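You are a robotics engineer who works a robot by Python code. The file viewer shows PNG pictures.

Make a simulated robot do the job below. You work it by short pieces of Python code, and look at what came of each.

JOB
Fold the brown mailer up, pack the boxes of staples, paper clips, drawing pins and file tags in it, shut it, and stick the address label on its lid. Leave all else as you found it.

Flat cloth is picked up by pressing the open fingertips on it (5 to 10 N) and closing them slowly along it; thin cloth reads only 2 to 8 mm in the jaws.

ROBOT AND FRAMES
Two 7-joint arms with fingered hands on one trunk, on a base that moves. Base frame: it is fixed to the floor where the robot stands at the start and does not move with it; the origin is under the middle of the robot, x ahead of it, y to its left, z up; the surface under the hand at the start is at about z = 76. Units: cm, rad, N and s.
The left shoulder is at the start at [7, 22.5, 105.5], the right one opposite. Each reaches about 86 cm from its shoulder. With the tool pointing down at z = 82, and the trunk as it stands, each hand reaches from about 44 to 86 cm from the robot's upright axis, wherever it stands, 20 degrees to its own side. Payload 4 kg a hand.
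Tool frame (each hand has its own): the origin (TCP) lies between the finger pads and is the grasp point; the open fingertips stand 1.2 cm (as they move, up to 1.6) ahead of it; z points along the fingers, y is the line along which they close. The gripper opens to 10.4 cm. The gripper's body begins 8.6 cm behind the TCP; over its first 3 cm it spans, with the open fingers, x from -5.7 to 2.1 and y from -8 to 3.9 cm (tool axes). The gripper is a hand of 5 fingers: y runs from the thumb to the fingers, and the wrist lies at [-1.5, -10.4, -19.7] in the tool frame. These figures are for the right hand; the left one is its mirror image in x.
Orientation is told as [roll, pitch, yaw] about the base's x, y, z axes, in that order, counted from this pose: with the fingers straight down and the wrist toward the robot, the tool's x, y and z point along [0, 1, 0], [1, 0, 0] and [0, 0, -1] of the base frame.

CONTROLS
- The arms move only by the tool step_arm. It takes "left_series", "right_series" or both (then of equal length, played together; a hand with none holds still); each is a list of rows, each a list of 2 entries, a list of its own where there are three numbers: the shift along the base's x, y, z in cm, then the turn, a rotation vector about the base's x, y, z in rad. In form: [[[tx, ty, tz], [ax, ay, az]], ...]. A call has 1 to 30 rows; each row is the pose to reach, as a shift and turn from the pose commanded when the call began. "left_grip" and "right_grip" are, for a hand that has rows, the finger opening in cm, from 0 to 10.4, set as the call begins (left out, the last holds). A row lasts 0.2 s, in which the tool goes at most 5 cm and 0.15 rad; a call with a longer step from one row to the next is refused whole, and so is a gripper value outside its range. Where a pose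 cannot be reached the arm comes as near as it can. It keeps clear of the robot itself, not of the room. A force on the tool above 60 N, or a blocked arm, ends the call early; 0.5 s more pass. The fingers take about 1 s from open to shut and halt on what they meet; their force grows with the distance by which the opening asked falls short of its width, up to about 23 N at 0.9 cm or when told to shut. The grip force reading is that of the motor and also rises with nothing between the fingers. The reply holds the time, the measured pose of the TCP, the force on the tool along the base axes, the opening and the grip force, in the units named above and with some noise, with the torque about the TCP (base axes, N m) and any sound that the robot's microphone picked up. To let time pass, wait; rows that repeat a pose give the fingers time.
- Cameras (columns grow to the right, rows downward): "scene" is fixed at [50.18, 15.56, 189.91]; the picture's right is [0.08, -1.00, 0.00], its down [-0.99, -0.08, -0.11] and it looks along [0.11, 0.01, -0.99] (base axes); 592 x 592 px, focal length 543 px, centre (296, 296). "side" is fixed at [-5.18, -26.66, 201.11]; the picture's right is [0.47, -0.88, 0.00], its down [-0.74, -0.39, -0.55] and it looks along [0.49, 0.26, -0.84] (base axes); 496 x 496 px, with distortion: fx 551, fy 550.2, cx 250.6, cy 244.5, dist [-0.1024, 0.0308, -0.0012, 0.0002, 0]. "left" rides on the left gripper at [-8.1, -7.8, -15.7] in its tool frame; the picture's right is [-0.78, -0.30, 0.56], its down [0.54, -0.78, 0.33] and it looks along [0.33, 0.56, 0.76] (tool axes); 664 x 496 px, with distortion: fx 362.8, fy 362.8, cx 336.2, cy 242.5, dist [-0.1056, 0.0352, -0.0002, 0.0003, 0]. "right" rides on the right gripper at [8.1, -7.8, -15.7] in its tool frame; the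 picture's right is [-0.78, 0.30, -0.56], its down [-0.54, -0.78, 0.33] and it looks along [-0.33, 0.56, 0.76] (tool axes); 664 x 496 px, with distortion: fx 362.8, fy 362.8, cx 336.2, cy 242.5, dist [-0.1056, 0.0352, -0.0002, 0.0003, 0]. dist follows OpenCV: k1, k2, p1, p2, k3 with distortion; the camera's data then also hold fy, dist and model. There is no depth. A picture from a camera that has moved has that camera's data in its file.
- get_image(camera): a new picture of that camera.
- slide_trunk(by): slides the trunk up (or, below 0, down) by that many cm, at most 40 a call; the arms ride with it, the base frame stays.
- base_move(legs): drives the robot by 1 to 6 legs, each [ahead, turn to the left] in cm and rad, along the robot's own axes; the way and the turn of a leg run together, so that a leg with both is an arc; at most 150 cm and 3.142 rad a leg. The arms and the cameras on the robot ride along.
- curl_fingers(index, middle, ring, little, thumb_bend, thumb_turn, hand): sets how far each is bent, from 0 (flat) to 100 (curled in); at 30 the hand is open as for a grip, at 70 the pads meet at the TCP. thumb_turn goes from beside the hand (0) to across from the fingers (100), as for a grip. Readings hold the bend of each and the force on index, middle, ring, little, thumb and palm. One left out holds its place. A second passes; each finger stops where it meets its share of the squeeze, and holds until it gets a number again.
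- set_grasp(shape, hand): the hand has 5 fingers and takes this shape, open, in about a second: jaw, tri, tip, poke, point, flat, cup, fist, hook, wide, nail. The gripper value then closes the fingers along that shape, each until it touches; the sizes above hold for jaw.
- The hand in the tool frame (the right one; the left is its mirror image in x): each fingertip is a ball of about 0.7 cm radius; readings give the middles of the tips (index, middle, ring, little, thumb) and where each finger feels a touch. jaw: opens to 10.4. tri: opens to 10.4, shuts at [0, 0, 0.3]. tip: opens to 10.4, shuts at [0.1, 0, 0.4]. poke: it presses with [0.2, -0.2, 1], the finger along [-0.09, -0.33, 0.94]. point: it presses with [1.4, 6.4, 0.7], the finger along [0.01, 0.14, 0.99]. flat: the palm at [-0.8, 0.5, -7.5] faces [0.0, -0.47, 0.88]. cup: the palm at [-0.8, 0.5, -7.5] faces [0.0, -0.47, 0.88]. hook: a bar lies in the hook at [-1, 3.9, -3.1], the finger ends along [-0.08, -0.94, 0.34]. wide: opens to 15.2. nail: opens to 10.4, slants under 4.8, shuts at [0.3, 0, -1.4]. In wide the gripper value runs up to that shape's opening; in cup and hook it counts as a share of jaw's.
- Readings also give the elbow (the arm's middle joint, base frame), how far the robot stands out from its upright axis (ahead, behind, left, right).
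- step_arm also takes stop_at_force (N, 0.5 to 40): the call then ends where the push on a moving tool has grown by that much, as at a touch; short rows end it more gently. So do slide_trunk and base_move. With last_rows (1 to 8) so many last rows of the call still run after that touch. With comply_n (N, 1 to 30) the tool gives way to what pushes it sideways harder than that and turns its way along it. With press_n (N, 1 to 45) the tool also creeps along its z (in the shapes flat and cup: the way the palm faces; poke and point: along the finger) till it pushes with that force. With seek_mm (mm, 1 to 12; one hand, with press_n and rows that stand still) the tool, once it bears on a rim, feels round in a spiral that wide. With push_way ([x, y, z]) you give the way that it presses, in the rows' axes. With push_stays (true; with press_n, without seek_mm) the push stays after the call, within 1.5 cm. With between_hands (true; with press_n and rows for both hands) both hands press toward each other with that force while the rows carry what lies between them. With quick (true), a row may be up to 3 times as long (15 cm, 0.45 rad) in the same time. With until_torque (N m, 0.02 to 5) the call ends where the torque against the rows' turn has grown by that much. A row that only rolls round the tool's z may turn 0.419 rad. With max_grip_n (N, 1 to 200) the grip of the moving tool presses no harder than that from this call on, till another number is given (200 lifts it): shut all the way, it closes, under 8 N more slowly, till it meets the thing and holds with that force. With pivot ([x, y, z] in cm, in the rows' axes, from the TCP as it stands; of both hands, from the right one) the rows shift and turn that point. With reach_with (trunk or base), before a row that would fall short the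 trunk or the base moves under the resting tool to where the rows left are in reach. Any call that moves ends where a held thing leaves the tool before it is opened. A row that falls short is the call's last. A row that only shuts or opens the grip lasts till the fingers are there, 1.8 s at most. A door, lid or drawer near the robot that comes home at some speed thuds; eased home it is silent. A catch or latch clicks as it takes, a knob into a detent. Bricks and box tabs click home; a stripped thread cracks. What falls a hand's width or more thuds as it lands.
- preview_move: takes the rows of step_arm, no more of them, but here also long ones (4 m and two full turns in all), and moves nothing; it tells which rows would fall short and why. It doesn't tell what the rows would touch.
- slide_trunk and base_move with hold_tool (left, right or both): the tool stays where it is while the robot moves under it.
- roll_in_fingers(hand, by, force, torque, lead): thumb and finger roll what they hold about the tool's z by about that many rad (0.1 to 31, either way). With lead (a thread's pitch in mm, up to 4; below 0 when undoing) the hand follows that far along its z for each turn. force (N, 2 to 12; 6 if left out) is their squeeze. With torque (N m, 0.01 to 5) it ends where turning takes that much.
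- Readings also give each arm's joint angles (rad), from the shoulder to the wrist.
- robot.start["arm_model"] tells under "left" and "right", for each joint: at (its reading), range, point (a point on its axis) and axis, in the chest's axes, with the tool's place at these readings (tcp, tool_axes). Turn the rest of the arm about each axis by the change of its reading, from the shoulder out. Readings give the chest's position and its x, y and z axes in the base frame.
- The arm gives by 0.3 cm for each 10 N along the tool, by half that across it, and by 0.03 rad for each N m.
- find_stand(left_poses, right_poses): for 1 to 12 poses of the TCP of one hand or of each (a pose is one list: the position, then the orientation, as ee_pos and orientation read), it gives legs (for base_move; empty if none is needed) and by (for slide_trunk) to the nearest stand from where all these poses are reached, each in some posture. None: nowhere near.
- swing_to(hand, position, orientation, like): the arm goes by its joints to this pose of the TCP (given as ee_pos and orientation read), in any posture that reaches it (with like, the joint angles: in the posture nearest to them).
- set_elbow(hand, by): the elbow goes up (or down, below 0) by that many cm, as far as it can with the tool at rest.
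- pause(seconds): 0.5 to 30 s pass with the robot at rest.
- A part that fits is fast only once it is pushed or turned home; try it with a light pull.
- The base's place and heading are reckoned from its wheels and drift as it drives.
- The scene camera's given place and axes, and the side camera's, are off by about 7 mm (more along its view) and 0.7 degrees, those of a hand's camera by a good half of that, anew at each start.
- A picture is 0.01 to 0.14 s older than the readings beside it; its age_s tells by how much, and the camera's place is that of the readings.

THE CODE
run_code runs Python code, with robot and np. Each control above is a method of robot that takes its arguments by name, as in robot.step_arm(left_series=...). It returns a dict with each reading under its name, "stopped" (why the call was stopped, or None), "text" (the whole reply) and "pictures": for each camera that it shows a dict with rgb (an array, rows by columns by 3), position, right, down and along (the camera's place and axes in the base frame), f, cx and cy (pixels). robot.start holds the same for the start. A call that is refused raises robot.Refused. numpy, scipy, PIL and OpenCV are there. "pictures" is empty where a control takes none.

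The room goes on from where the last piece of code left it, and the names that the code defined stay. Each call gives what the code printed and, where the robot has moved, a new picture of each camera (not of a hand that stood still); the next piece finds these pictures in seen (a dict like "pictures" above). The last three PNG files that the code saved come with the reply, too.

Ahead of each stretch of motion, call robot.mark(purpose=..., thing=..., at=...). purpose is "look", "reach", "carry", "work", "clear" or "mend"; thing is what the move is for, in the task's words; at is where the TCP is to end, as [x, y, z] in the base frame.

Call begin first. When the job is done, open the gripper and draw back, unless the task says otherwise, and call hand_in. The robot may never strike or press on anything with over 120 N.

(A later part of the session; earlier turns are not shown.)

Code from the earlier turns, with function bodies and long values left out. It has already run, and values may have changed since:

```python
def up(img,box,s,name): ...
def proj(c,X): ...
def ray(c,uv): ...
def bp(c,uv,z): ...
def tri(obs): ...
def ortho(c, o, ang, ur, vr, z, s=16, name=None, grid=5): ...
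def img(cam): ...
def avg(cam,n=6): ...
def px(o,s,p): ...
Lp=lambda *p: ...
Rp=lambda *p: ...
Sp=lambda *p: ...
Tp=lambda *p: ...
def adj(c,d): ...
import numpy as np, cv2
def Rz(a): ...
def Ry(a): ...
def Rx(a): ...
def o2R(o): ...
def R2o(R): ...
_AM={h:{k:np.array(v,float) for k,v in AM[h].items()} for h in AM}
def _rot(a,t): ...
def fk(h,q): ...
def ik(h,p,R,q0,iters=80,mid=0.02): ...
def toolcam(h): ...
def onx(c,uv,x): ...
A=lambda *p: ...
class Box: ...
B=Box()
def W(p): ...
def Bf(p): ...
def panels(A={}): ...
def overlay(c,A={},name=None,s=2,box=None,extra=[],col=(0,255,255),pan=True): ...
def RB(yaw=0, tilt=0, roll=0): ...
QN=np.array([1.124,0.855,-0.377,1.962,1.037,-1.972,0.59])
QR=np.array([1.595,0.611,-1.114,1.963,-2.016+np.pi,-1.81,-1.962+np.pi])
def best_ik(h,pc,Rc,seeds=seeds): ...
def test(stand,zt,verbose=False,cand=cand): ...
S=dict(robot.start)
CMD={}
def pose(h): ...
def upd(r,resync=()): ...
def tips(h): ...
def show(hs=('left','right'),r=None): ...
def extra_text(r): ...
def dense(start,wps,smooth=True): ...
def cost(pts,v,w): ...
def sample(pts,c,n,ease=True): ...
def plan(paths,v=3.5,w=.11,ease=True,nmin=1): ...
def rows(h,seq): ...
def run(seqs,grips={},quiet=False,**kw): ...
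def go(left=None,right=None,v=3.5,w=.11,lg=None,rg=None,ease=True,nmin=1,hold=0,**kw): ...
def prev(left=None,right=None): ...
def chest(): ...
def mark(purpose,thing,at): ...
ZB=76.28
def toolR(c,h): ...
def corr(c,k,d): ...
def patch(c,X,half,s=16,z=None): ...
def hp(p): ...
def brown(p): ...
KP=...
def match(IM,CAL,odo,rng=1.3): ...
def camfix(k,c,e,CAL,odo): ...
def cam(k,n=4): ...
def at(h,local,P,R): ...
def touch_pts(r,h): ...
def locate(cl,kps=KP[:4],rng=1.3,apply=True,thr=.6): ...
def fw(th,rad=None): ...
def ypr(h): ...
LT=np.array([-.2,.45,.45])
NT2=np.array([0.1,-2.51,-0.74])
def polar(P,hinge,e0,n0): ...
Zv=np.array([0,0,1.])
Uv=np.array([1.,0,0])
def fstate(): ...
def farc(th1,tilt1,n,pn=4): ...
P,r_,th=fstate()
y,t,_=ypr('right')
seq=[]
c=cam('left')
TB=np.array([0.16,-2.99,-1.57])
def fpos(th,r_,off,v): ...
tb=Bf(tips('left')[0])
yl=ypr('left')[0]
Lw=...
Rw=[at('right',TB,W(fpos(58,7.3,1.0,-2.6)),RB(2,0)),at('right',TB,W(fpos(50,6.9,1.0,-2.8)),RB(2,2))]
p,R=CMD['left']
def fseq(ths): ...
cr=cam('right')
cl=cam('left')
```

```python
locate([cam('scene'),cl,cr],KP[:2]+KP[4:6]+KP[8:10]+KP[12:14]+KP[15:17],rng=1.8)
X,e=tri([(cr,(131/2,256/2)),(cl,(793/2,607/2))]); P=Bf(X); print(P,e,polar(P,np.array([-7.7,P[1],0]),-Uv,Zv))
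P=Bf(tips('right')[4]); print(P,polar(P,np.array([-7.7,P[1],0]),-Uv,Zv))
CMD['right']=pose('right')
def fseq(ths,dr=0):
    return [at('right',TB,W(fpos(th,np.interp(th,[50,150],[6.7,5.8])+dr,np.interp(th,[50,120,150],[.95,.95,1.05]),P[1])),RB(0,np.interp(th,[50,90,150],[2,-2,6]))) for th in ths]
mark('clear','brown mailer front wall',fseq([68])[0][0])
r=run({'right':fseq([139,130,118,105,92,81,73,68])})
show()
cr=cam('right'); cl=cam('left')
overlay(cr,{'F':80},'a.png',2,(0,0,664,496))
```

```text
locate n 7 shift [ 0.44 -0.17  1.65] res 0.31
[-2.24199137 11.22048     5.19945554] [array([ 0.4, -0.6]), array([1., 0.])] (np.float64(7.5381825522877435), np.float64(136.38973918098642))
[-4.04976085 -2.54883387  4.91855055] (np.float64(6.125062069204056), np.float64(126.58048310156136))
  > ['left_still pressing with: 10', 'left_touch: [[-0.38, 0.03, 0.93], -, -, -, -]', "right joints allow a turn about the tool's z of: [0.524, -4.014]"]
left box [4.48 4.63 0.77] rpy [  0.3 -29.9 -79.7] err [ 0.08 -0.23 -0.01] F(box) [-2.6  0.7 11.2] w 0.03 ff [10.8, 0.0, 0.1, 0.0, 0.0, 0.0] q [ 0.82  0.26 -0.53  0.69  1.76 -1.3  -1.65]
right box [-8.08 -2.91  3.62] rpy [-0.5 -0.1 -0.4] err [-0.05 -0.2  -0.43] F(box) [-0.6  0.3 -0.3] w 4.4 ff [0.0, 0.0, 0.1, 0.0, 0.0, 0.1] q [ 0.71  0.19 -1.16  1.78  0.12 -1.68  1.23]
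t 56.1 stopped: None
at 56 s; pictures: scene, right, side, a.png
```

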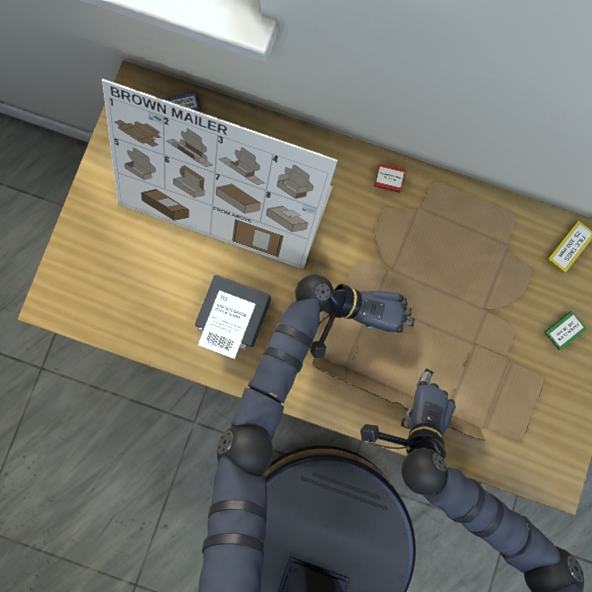

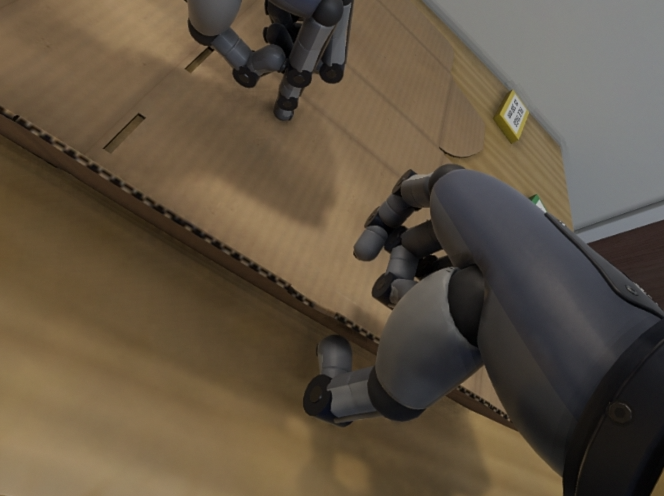

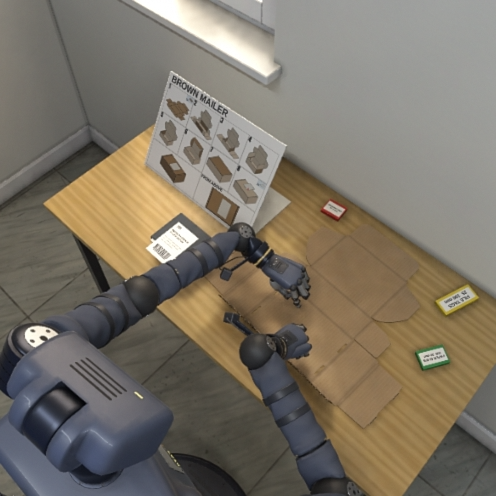

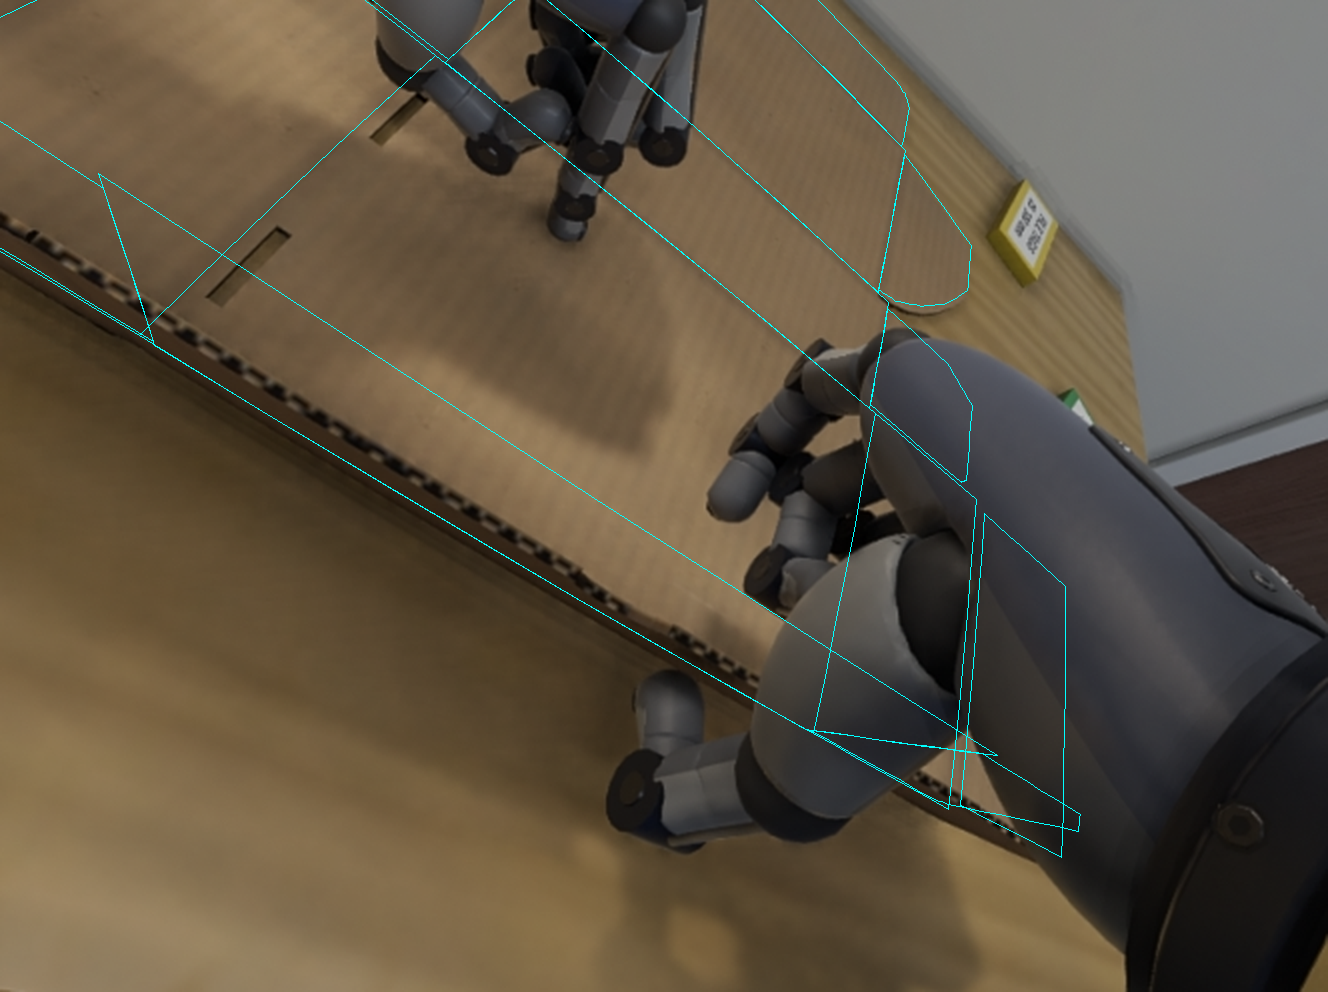

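```python
IB=np.array([0.04,2.85,-1.37])   # index ball, nail shape at 4.4
def ikpath(h,seq,cp,cR,q0,verbose=True):
    q=np.array(q0,float); m=_AM[h]['range']; out=[]
    for p,R in seq:
        q,ep,er,pts=ik(h,cR.T@(p-cp),cR.T@R,q,iters=60)
        mar=np.minimum(q-m[:,0],m[:,1]-q); out.append((q,ep,er))
        if verbose: print(np.round(Bf(p),0),'q',np.round(q,2),'err %.1f %.2f'%(ep,er),'mar %.2f(j%d)'%(mar.min(),mar.argmin()+1),'elb',np.round(Bf(cR@pts[3]+cp)),'wr(chest)',np.round(pts[5]))
    return out
def bpos(th,r_,off,v):
    a=np.radians(th); return np.array([7.7+r_*np.cos(a)+off*np.sin(a),v,-.1+r_*np.sin(a)-off*np.cos(a)])
cp,cR=chest()
for adv,dz in((10,0),(10,-4),(13,0)):
    print(adv,dz)
    c2=cp+cR[:,0]*adv+[0,0,dz]
    seq=[at('right',IB,W([29.5,-14.5,.7]),RB(5,-6))]+[at('right',IB,W(bpos(th,20.5,.8,-14.3)),RB(y,t)) for th,y,t in[(30,5,0),(60,8,8),(90,12,12),(120,18,12),(150,25,8),(175,30,0)]]
    ikpath('right',seq,c2,cR,QR)
    ikpath('left',[(W([-1.5,0,1]),RB(-80,0)),(W([0,23,1]),RB(-20,0))],c2,cR,QN)
print('board corner',Bf([68.5,14.1,76]),'top',Bf([82.9,10.3,103]),'disp',Bf(bp(cam('scene'),(252,347),76)), 'yellow',Bf(bp(cam('scene'),(549,259),77)))
```

```text
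10 0
[ 27. -15.  -0.] q [ 1.16  0.16 -1.33  0.64  0.9  -0.88  0.59] err 0.0 0.00 mar 0.56(j2) elb [ -8. -31.  28.] wr(chest) [ 65. -14. -20.]
[ 23. -15.   8.] q [ 1.2   0.41 -1.34  1.23  0.74 -1.09  0.9 ] err 0.0 0.00 mar 0.81(j2) elb [ -9. -39.  30.] wr(chest) [ 59. -13. -13.]
[ 16. -15.  16.] q [ 1.22  0.61 -1.32  1.74  0.62 -1.25  1.09] err 0.0 0.00 mar 0.75(j6) elb [-11. -45.  31.] wr(chest) [ 50. -14.  -7.]
[  6. -15.  18.] q [ 1.2   0.76 -1.33  2.18  0.54 -1.4   1.24] err 0.0 0.00 mar 0.34(j4) elb [-14. -50.  32.] wr(chest) [ 39. -14.  -5.]
[ -4. -15.  16.] q [ 1.1   0.85 -1.41  2.49  0.4  -1.48  1.33] err 0.0 0.00 mar 0.02(j4) elb [-17. -52.  30.] wr(chest) [ 29. -15.  -7.]
[-12. -15.   9.] q [ 0.58  0.83 -1.21  2.49  0.2  -1.41  1.06] err 2.1 0.04 mar 0.02(j4) elb [-24. -52.  21.] wr(chest) [ 26. -15. -14.]
[-15. -16.   1.] q [ 0.43  0.87 -1.3   2.43  0.09 -1.28  1.01] err 0.0 0.00 mar 0.08(j4) elb [-27. -53.  20.] wr(chest) [ 23. -16. -20.]
[-2. -0.  1.] q [ 0.61  0.51 -0.88  1.72  1.17 -1.21 -0.66] err 0.0 0.00 mar 0.79(j4) elb [-25.  31.  17.] wr(chest) [ 47.  15. -20.]
[-0. 23.  1.] q [ 0.23  0.95 -0.51  1.92  0.81 -0.95  0.2 ] err 0.0 0.00 mar 0.60(j4) elb [-37.  42.  21.] wr(chest) [ 40.  33. -20.]
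10 -4
[ 27. -15.  -0.] q [ 1.21  0.21 -1.33  0.77  0.9  -0.97  0.63] err 0.0 0.00 mar 0.62(j2) elb [ -8. -33.  25.] wr(chest) [ 65. -14. -16.]
[ 23. -15.   8.] q [ 1.26  0.42 -1.32  1.27  0.78 -1.16  0.88] err 0.0 0.00 mar 0.82(j2) elb [ -9. -40.  28.] wr(chest) [ 59. -13.  -9.]
[ 16. -15.  16.] q [ 1.3   0.62 -1.31  1.76  0.7  -1.3   1.07] err 0.0 0.00 mar 0.70(j6) elb [-11. -45.  30.] wr(chest) [ 50. -14.  -3.]
[  6. -15.  18.] q [ 1.33  0.77 -1.33  2.19  0.66 -1.44  1.24] err 0.0 0.00 mar 0.32(j4) elb [-13. -50.  31.] wr(chest) [ 39. -14.  -1.]
[ -4. -15.  16.] q [ 1.32  0.84 -1.45  2.49  0.6  -1.49  1.38] err 0.5 0.02 mar 0.02(j4) elb [-15. -52.  31.] wr(chest) [ 30. -15.  -3.]
[-12. -15.   9.] q [ 0.88  0.81 -1.29  2.49  0.49 -1.5   1.14] err 3.3 0.11 mar 0.02(j4) elb [-18. -51.  22.] wr(chest) [ 28. -15.  -9.]
[-15. -16.   1.] q [ 0.51  0.86 -1.26  2.49  0.23 -1.38  0.99] err 0.9 0.02 mar 0.02(j4) elb [-25. -53.  17.] wr(chest) [ 24. -16. -16.]
[-2. -0.  1.] q [ 0.67  0.53 -0.86  1.79  1.2  -1.28 -0.58] err 0.0 0.00 mar 0.72(j4) elb [-24.  32.  14.] wr(chest) [ 47.  15. -16.]
[-0. 23.  1.] q [ 0.3   1.01 -0.51  1.99  0.87 -1.02  0.25] err 0.0 0.00 mar 0.53(j4) elb [-36.  43.  19.] wr(chest) [ 40.  33. -16.]
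13 0
[ 27. -15.  -0.] q [ 1.13  0.28 -1.36  0.91  0.82 -0.95  0.75] err 0.0 0.00 mar 0.68(j2) elb [ -6. -35.  27.] wr(chest) [ 62. -14. -20.]
[ 23. -15.   8.] q [ 1.17  0.47 -1.34  1.39  0.7  -1.15  0.98] err 0.0 0.00 mar 0.86(j6) elb [ -7. -41.  29.] wr(chest) [ 56. -13. -13.]
[ 16. -15.  16.] q [ 1.2   0.66 -1.32  1.86  0.59 -1.31  1.14] err 0.0 0.00 mar 0.65(j4) elb [ -9. -46.  31.] wr(chest) [ 47. -14.  -7.]
[  6. -15.  18.] q [ 1.2   0.78 -1.34  2.28  0.52 -1.46  1.29] err 0.0 0.00 mar 0.23(j4) elb [-11. -50.  32.] wr(chest) [ 36. -14.  -5.]
[ -4. -15.  16.] q [ 1.07  0.8  -1.38  2.49  0.45 -1.56  1.31] err 1.9 0.06 mar 0.02(j4) elb [-13. -50.  29.] wr(chest) [ 29. -14.  -7.]
[-12. -15.   9.] q [ 0.41  0.74 -1.1   2.49  0.15 -1.49  0.95] err 4.0 0.08 mar 0.02(j4) elb [-23. -50.  17.] wr(chest) [ 24. -14. -15.]
[-15. -16.   1.] q [ 0.22  0.86 -1.19  2.49 -0.01 -1.32  0.94] err 0.0 0.00 mar 0.02(j4) elb [-28. -53.  18.] wr(chest) [ 20. -16. -20.]
[-2. -0.  1.] q [ 0.55  0.55 -0.88  1.83  1.13 -1.21 -0.6 ] err 0.0 0.00 mar 0.68(j4) elb [-24.  32.  16.] wr(chest) [ 44.  15. -20.]
[-0. 23.  1.] q [ 0.12  1.   -0.46  2.01  0.78 -0.93  0.25] err 0.0 0.00 mar 0.50(j4) elb [-37.  43.  22.] wr(chest) [ 37.  33. -20.]
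board corner [ 8.06800867 28.01435259 -0.28      ] top [22.92457009 29.05482501 26.72      ] disp [-11.44951289  31.35418896  -0.28      ] yellow [ 30.64269313 -19.33647004   0.72      ]
at 56 s; pictures: none, as the robot has not moved
```

```python
CMD['left']=pose('left'); CMD['right']=pose('right')
mark('reach','brown mailer lid',W([27,-14,3]))
Rw=[(W([-9.3,-3.2,6.5]),RB(0,0)),(W([-8.5,-6,10]),RB(2,0)),(W([-2,-12,11]),RB(5,-3))]
Lw=[(W([4.3,4.6,2.5]),RB(-80,27)),(W([-.5,1,6]),RB(-82,2))]
r=go(left=Lw,right=Rw,v=3)
r=upd(robot.set_grasp(shape='jaw',hand='left'))
r=upd(robot.base_move(legs=[[9,0]],hold_tool='left'),('left','right')); print(extra_text(r),S['robot x, y, heading'])
show()
```

```text
> ["left joints allow a turn about the tool's z of: [1.222, -2.443]", "right joints allow a turn about the tool's z of: [2.094, -3.665]"]
[] [3.64, -1.5, -0.259]
left box [-0.63  0.96  5.18] rpy [ -0.2  -1.5 -81.7] err [0. 0. 0.] F(box) [-0.3 -0.1 -0.3] w 10.28 ff [0.0, 0.0, 0.0, 0.0, 0.1, 0.0] q [ 0.7   0.53 -0.85  1.72  1.29 -1.27 -0.68]
right box [  7.06 -11.65  11.03] rpy [0.4 2.8 4.7] err [0. 0. 0.] F(box) [-0.3  0.4 -0.3] w 4.4 ff [0.0, 0.1, 0.1, 0.0, 0.0, 0.1] q [ 0.82  0.4  -0.92  1.85  0.43 -1.64  0.94]
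t 62.2 stopped: None
at 62 s; pictures: scene, right, left, side
```

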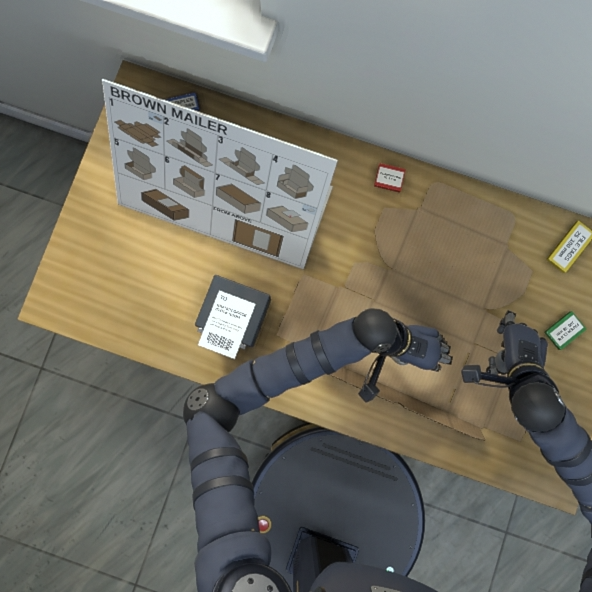

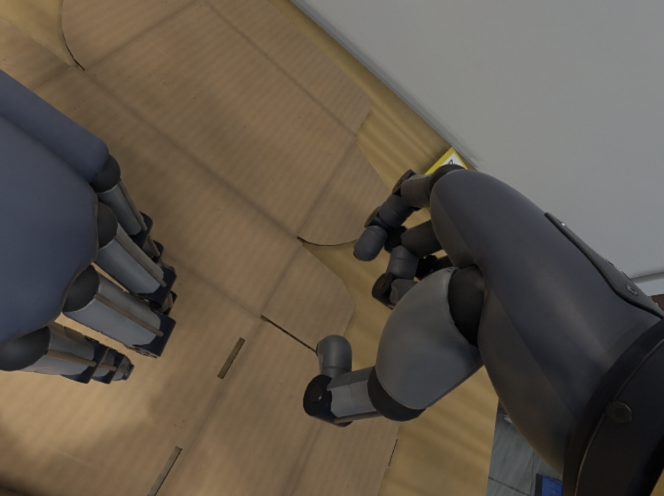

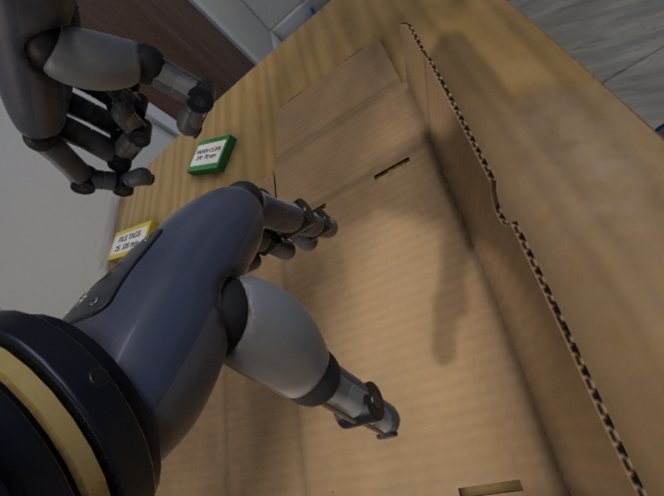

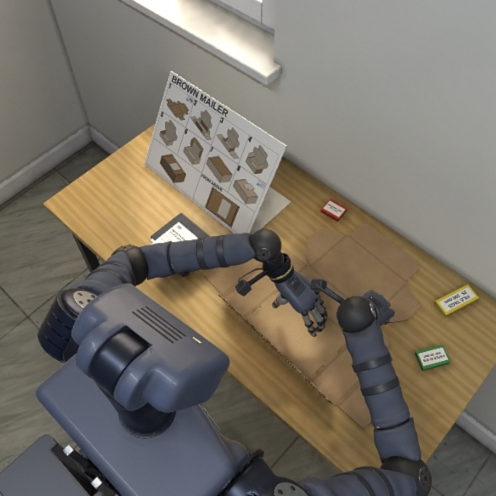

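```python
locate([cam('left'),cam('right')],KP[:12]+KP[12:14]+KP[15:17])
IN=np.array([0.04,2.6,-0.47])
Rr=RB(-3,-6)
mark('reach','brown mailer lid',at('right',IN,W([29.6,-13.8,1.2]),Rr)[0])
Lw=[(W([-1.2,-1,2.0]),RB(-82,0))]
Rw=[(W([20,-13.5,6]),RB(0,-5)),at('right',IN,W([29.6,-13.8,1.5]),Rr)]
r=go(left=Lw,right=Rw,v=3.2,hold=1)
show()
cr=cam('right'); 
locate([cr],KP[:12]+KP[12:14]+KP[15:17]+KP[23:27],apply=False)
ortho(cr,B.o,np.radians(B.a),(12,40),(-24,4),ZB,36,'a.png',grid=1)
print(Bf(tips('right')),Bf(tips('left')))
```

```text
locate n 6 shift [ 0.01 -0.03  0.01] res 0.18
  > ["left joints allow a turn about the tool's z of: [2.618, -2.269]", "right joints allow a turn about the tool's z of: [0.349, -0.524]"]
left box [-1.17 -1.07  1.91] rpy [  0.1   0.3 -81.8] err [ 0.03 -0.07 -0.09] F(box) [-0.1  0.1  0.2] w 10.28 ff [0.0, 0.0, 0.1, 0.1, 0.1, 0.0] q [ 0.68  0.48 -0.9   1.67  1.2  -1.23 -0.67]
right box [ 26.97 -13.9    1.36] rpy [ 0.2  6.1 -2.7] err [-0.   -0.2   0.06] F(box) [-0.6 -0.1 -0.4] w 4.4 ff [0.0, 0.1, 0.0, 0.0, 0.1, 0.0] q [ 1.11  0.01 -0.86  0.52  0.47 -1.    0.58]
t 64.2 stopped: None
too few [[ 30.  -10.4]] [[ 30.125  -10.5875]]
[[ 29.94300744 -14.00723663   2.42092416]
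 [ 27.13755801 -14.84914078   6.03966025]
 [ 26.67570549 -16.37276841   7.01015039]
 [ 26.64680535 -17.46461127   7.50617857]
 [ 24.18602453 -13.68590391   3.14521211]] [[-0.99292475 -6.76770484  1.60101377]
 [ 0.77901898 -6.65437895  1.54208453]
 [ 2.29063995 -6.56040343  1.9129897 ]
 [ 3.83540443 -5.86183505  3.53699861]
 [-1.98002538  4.7486788   1.67937326]]
at 64 s; pictures: scene, right, left, side, a.png
```

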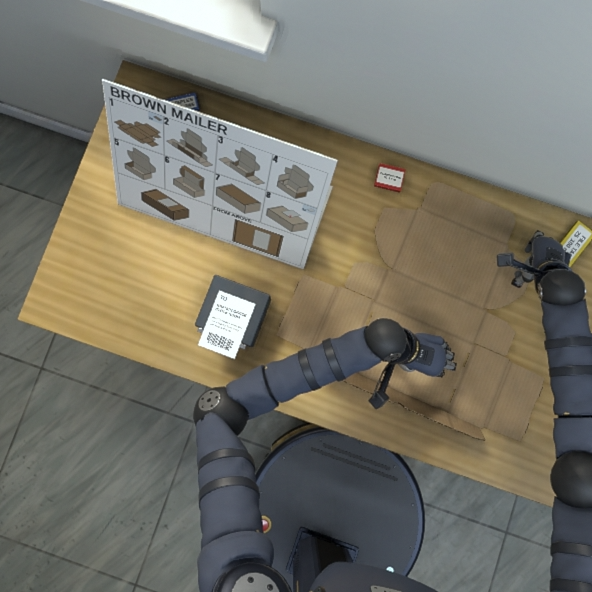

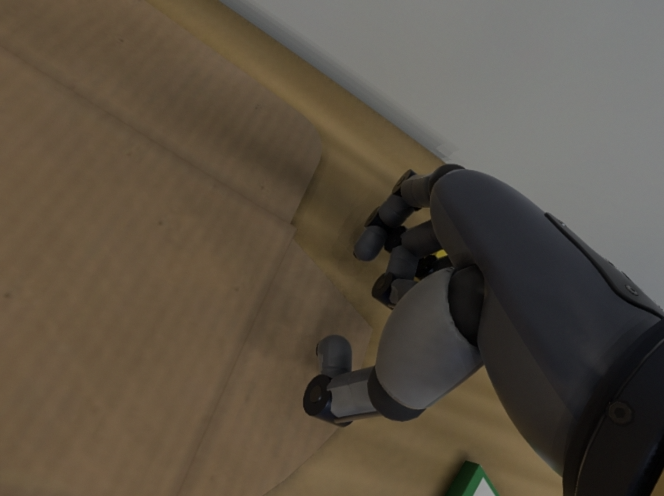

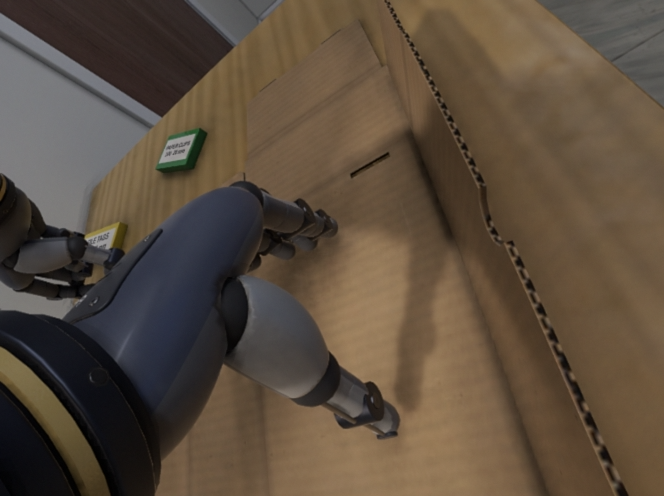

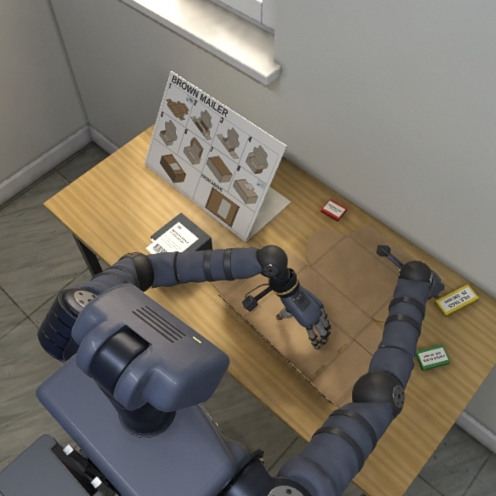

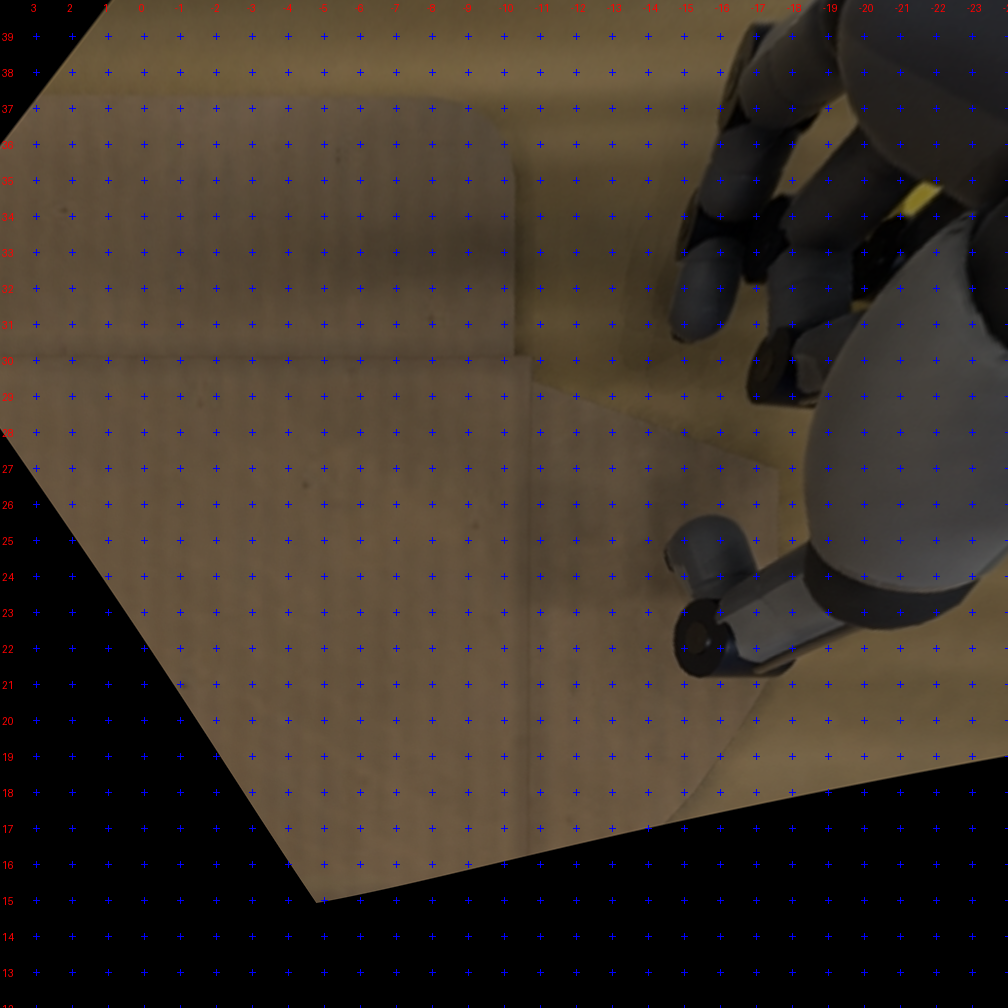

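```python
mark('work','brown mailer base',W([-1.2,-1,1]))
p,R=pose('left'); CMD['left']=(p,R)
r=run({'left':[(p+[0,0,-d],R) for d in(.4,.7,.85,.9,.9,.9,.9)]},press_n=18,push_way=[0,0,-1],push_stays=True)
show(('left',))
CMD['right']=pose('right')
mark('work','brown mailer lid',at('right',IN,W([28.5,-13.8,-.3]),Rr)[0])
r=run({'right':[at('right',IN,W([29.3,-13.8,z]),Rr) for z in(.9,.4,.1)]})
seq=[at('right',IN,W([29.3,-13.8,z]),Rr) for z in np.arange(0,-.8,-.1)]
r=run({'right':seq},stop_at_force=1.5)
p,R_=pose('right'); P0=Bf(p+R_@IN); print(P0)
seq=[at('right',IN,W(P0),Rr)]+[at('right',IN,W([u,-13.8,P0[2]]),Rr) for u in np.linspace(29.15,28.55,4)]
r=run({'right':seq+[seq[-1]]*2},press_n=2,push_way=[0,0,-1])
show(); p,R_=pose('right'); print(Bf(p+R_@IN),S['right_fingertips'][0])
c=cam('right'); up(c['rgb'],(270,170,430,330),7,'a.png')
```

```text
> ['left_mean force: [-0.45, 4.92, 19.17]', 'left_still pressing with: 18', 'left_touch: [-, [0.86, 5.99, 1.26], -, -, [-0.01, -6.07, 0.85]]', 'right_mean force: [-0.19, -0.2, 0.18]', "left joints allow a turn about the tool's z of: [2.618, -2.269]"]
left box [-1.15 -1.02  1.1 ] rpy [  0.6  -1.8 -81.8] err [0. 0. 0.] F(box) [-2.2  5.9 18.8] w 10.28 ff [0.1, 17.1, 0.0, 0.0, 1.5, 0.0] q [ 0.65  0.48 -0.9   1.65  1.21 -1.18 -0.72]
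t 66.1 stopped: None
  > ['left_still pressing with: 18', 'left_touch: [-, [0.74, 6.41, 1.12], -, -, [-0.28, -6.27, 0.85]]', "right joints allow a turn about the tool's z of: [0.175, -0.349]"]
  > ['left_still pressing with: 18', 'left_touch: [-, [0.78, 6.32, 1.12], -, -, [-0.31, -6.26, 0.74]]', 'right_touch: [[0.48, 2.56, -0.58], -, -, -, -]', "right joints allow a turn about the tool's z of: [0.0, -0.349]", "stopped in row 7 (right hand): the force on the tool changed by as much as was asked; the commanded pose now lies on the row's line, as far along as the tool got"]
[ 29.77971594 -13.71413574  -0.38253279]
  > ['left_mean force: [0.19, 2.65, 17.77]', 'left_still pressing with: 18', 'left_touch: [-, [0.82, 6.17, 1.09], -, -, [-0.29, -6.17, 0.76]]', 'right_mean force: [1.66, -0.24, 2.28]', 'right_touch: [[0.33, 2.58, -0.74], -, -, -, -]', "right joints allow a turn about the tool's z of: [0.349, -0.524]"]
left box [-0.93 -1.2   1.04] rpy [  0.7  -1.5 -81.9] err [ 0.22 -0.18 -0.06] F(box) [-0.9  3.8 18.5] w 9.47 ff [0.0, 13.9, 0.0, 0.0, 4.2, 0.0] q [ 0.65  0.48 -0.9   1.65  1.21 -1.18 -0.72]
right box [ 25.74 -13.68  -0.56] rpy [-0.3  6.1 -2.8] err [0. 0. 0.] F(box) [3.1 0.4 2.5] w 4.48 ff [3.5, 0.0, 0.0, 0.1, 0.0, 0.0] q [ 1.12  0.04 -1.1   0.53  0.64 -0.94  0.68]
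t 71.8 stopped: None
[ 28.37477919 -13.77141288  -0.3705621 ] [0.1, 2.96, -1.44]
at 72 s; pictures: scene, right, left, side, a.png
```

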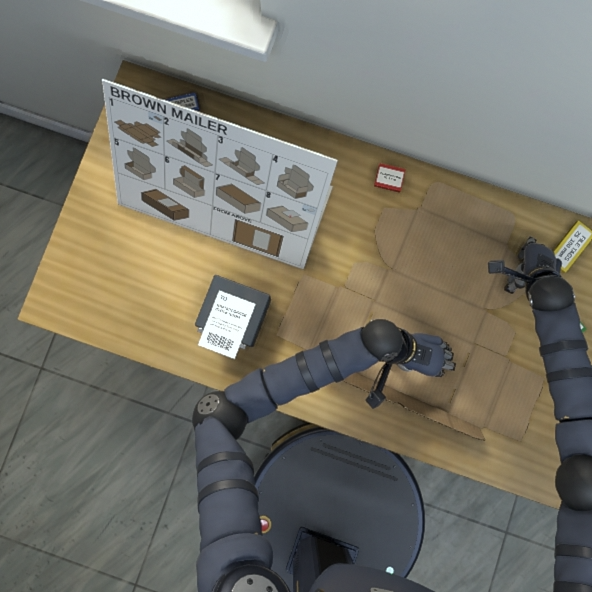

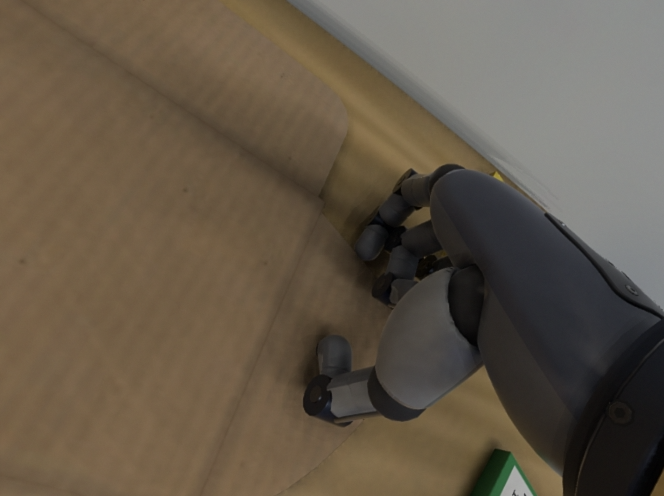

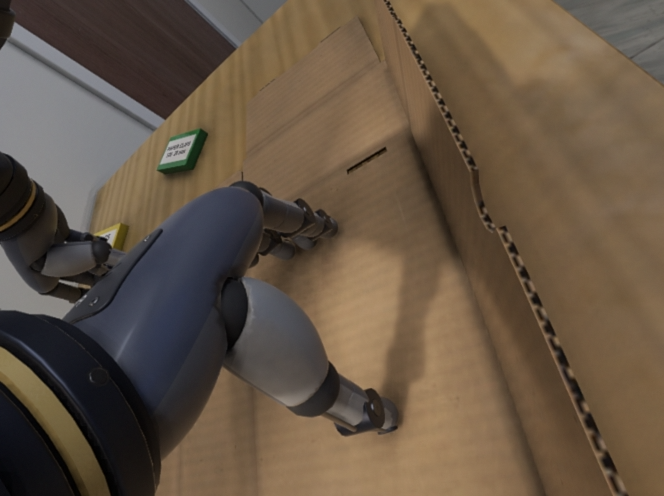

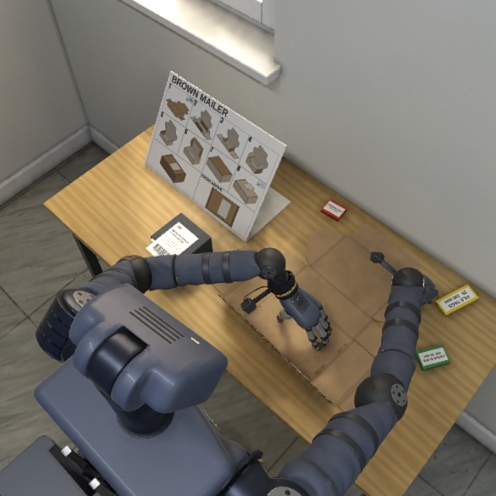

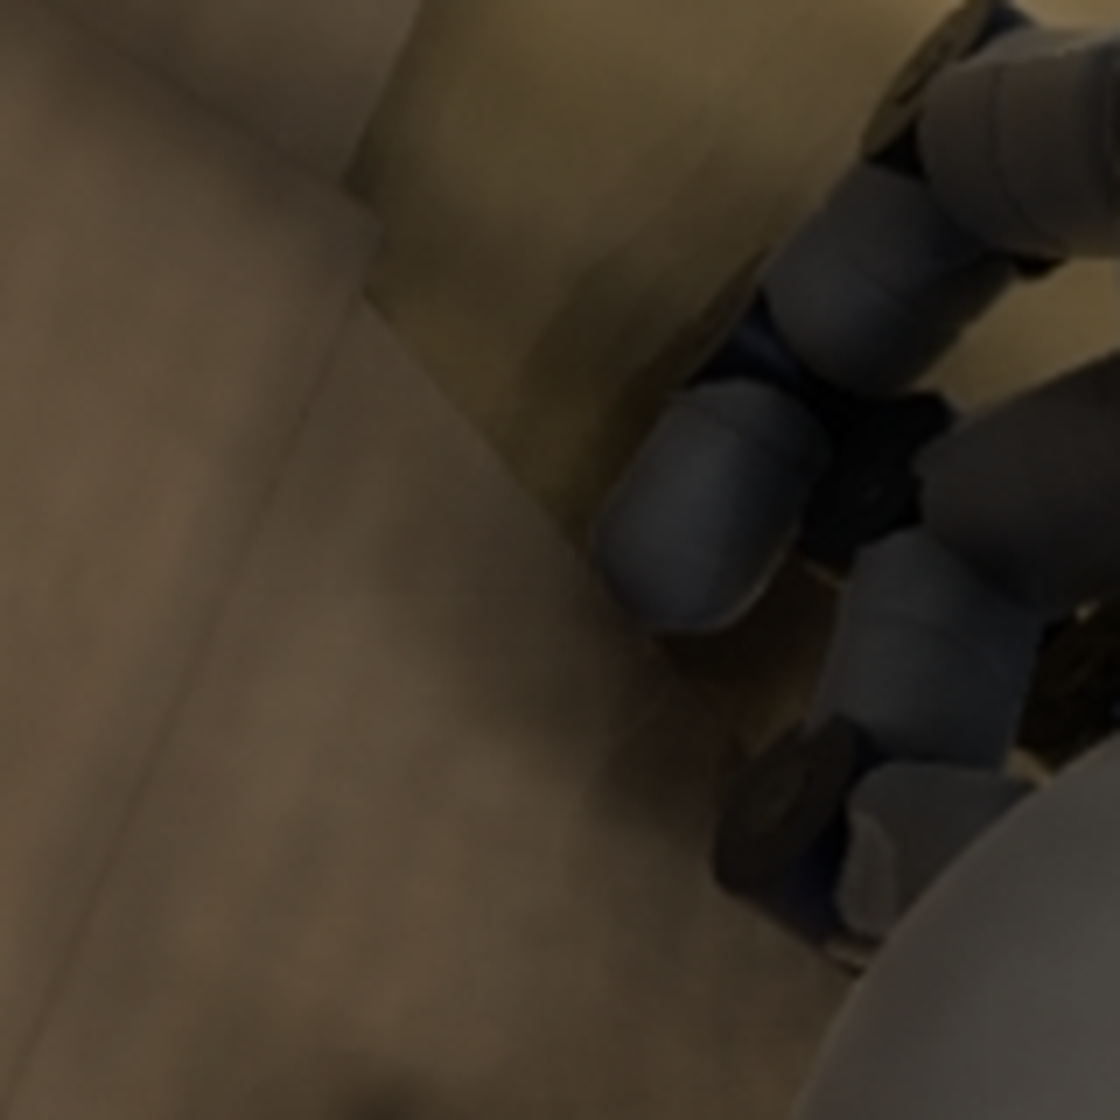

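```python
p,R_=CMD['right']; U=Rz(B.a)[:,0]
mark('work','brown mailer back wall',p+[0,0,4])
seq=[(p,R_)]*3+[(p+np.array([0,0,z])-U*(z*z/41.4),R_) for z in [.1,.2,.35,.55,.8,1.1,1.5,2.0,2.6,3.3,4.0]]
r=run({'right':seq},press_n=4,push_way=(-U).tolist())
show(); p,R_=pose('right'); P1=Bf(p+R_@IN); print(P1)
c=cam('right'); overlay(c,{'B':10},'a.png',2)
```

```text
> ['left_still pressing with: 18', 'left_touch: [-, [0.82, 6.17, 1.17], -, -, [-0.33, -6.22, 0.82]]', 'right_touch: [[0.5, 2.45, -0.67], -, -, -, -]', "right joints allow a turn about the tool's z of: [0.524, -0.698]"]
left box [-0.93 -1.25  1.05] rpy [  0.6  -1.4 -81.9] err [ 0.22 -0.23 -0.05] F(box) [-1.7  2.7 18.5] w 9.41 ff [0.0, 13.9, 0.1, 0.0, 4.5, 0.0] q [ 0.65  0.48 -0.9   1.65  1.21 -1.19 -0.72]
right box [ 25.59 -13.84   3.12] rpy [-0.5  6.3 -3. ] err [0. 0. 0.] F(box) [ 3.5 -0.9 -0.5] w 4.37 ff [3.2, 0.0, 0.1, 0.0, 0.0, 0.1] q [ 1.13  0.12 -1.09  0.7   0.63 -1.07  0.72]
t 75.1 stopped: None
[ 28.22745919 -13.93332016   3.30135904]
at 75 s; pictures: scene, right, side, a.png
```

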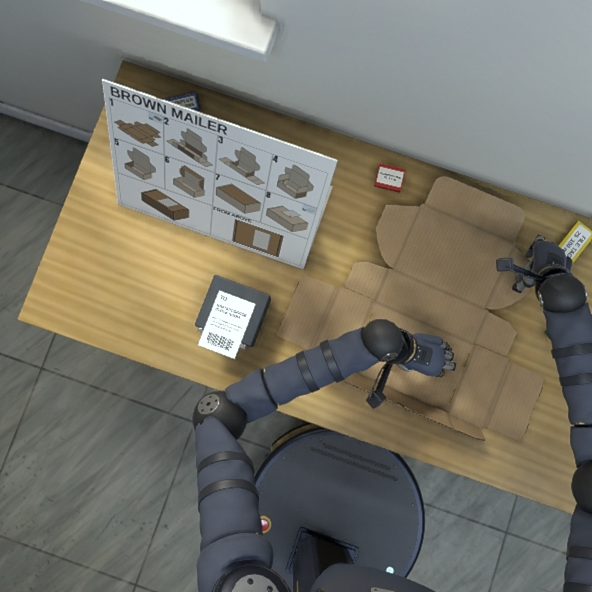

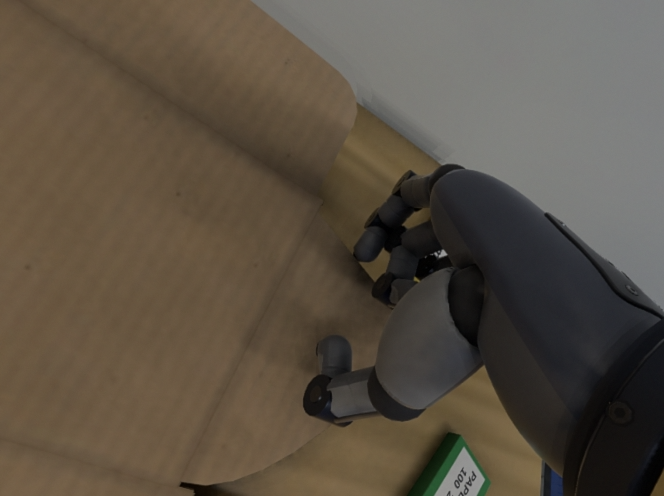

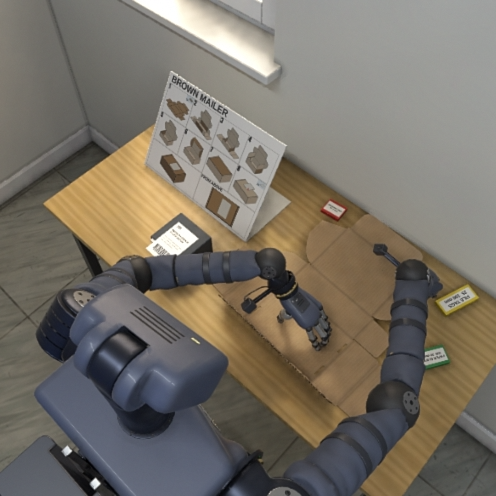

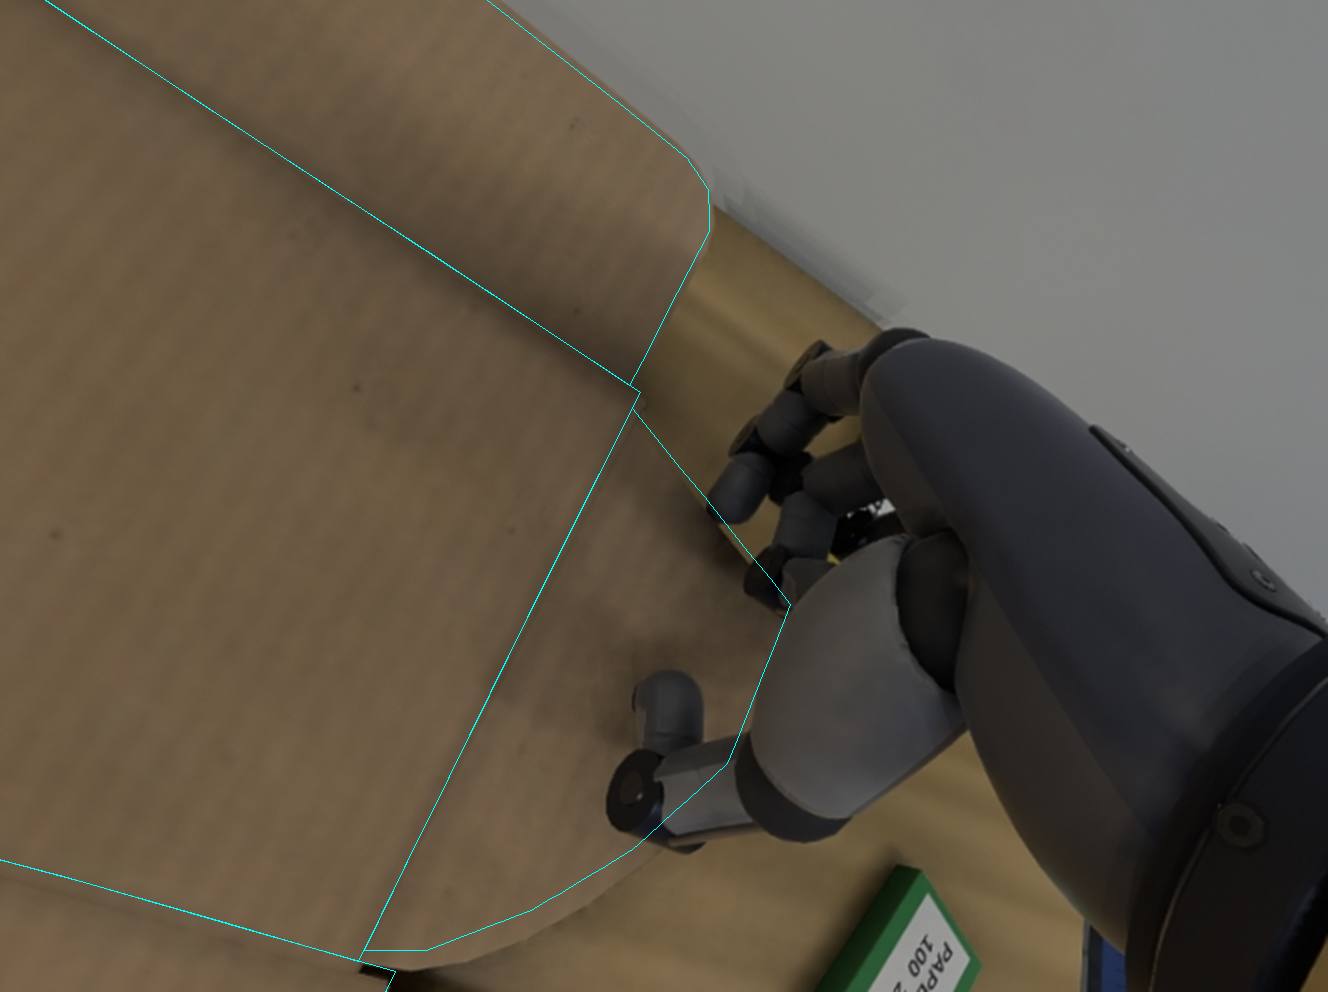

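```python
IN2=np.array([0.4,2.35,-0.67])
def bstate(loc=IN2):
    p,R=pose('right'); P=Bf(p+R@loc); r_,th=polar(P,np.array([7.7,P[1],-.1]),Uv,Zv)
    F=np.array(S['right_ft_force'])@Rz(B.a); a=np.radians(th); er=Uv*np.cos(a)+Zv*np.sin(a); et=-Uv*np.sin(a)+Zv*np.cos(a)
    print('P',np.round(P,2),'r %.2f th %.1f Fr %.1f Ft %.1f'%(r_,th,F@er,F@et),'ff',S['right_finger forces']); return P,r_,th
def barc(th1,tilt1,yaw1,n,pn=3):
    P,r_,th=bstate(); y,t,_=ypr('right'); seq=[]
    for s_ in np.arange(1,n+1)/n:
        a=np.radians(th+(th1-th)*s_); seq.append(at('right',IN2,W([7.7+r_*np.cos(a),-13.8,-.1+r_*np.sin(a)]),RB(y+(yaw1-y)*s_,t+(tilt1-t)*s_)))
    a=np.radians((th+th1)/2); way=Rz(B.a)@(-Uv*np.cos(a)-Zv*np.sin(a))
    return run({'right':seq},press_n=pn,push_way=way.tolist(),quiet=True)
mark('work','brown mailer back wall',W([5,-13.8,20]))
r=barc(28,-2,-3,7); r=barc(48,4,-2,7,2.5); bstate(); show(); print(touch_pts(r,'right'))
c=cam('right'); overlay(c,{'B':48,'F':68},'a.png',2)
c=cam('left'); overlay(c,{'B':48,'F':68},'b.png',2)
```

```text
P [ 28.02 -13.56   3.52] r 20.64 th 10.1 Fr 3.3 Ft -1.1 ff [3.2, 0.0, 0.1, 0.0, 0.0, 0.1]
P [ 25.21 -13.68   9.44] r 19.94 th 28.6 Fr -0.3 Ft -0.2 ff [0.0, 0.0, 0.1, 0.0, 0.0, 0.0]
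P [ 20.26 -13.86  14.45] r 19.22 th 49.2 Fr -0.4 Ft -0.3 ff [0.1, 0.0, 0.0, 0.1, 0.0, 0.1]
left box [-0.97 -1.25  1.05] rpy [  0.7  -1.4 -81.9] err [ 0.18 -0.23 -0.05] F(box) [-0.5  2.5 16.3] w 9.41 ff [0.0, 13.4, 0.0, 0.0, 4.2, 0.0] q [ 0.65  0.48 -0.9   1.65  1.21 -1.18 -0.72]
right box [ 17.95 -14.18  13.62] rpy [-0.4 -4.  -2. ] err [0. 0. 0.] F(box) [ 0.   0.2 -0.5] w 4.39 ff [0.1, 0.0, 0.0, 0.1, 0.0, 0.1] q [ 1.06  0.41 -1.07  1.52  0.48 -1.41  1.  ]
t 78.9 stopped: None
None
at 80 s; pictures: scene, right, side, a.png, b.png
```

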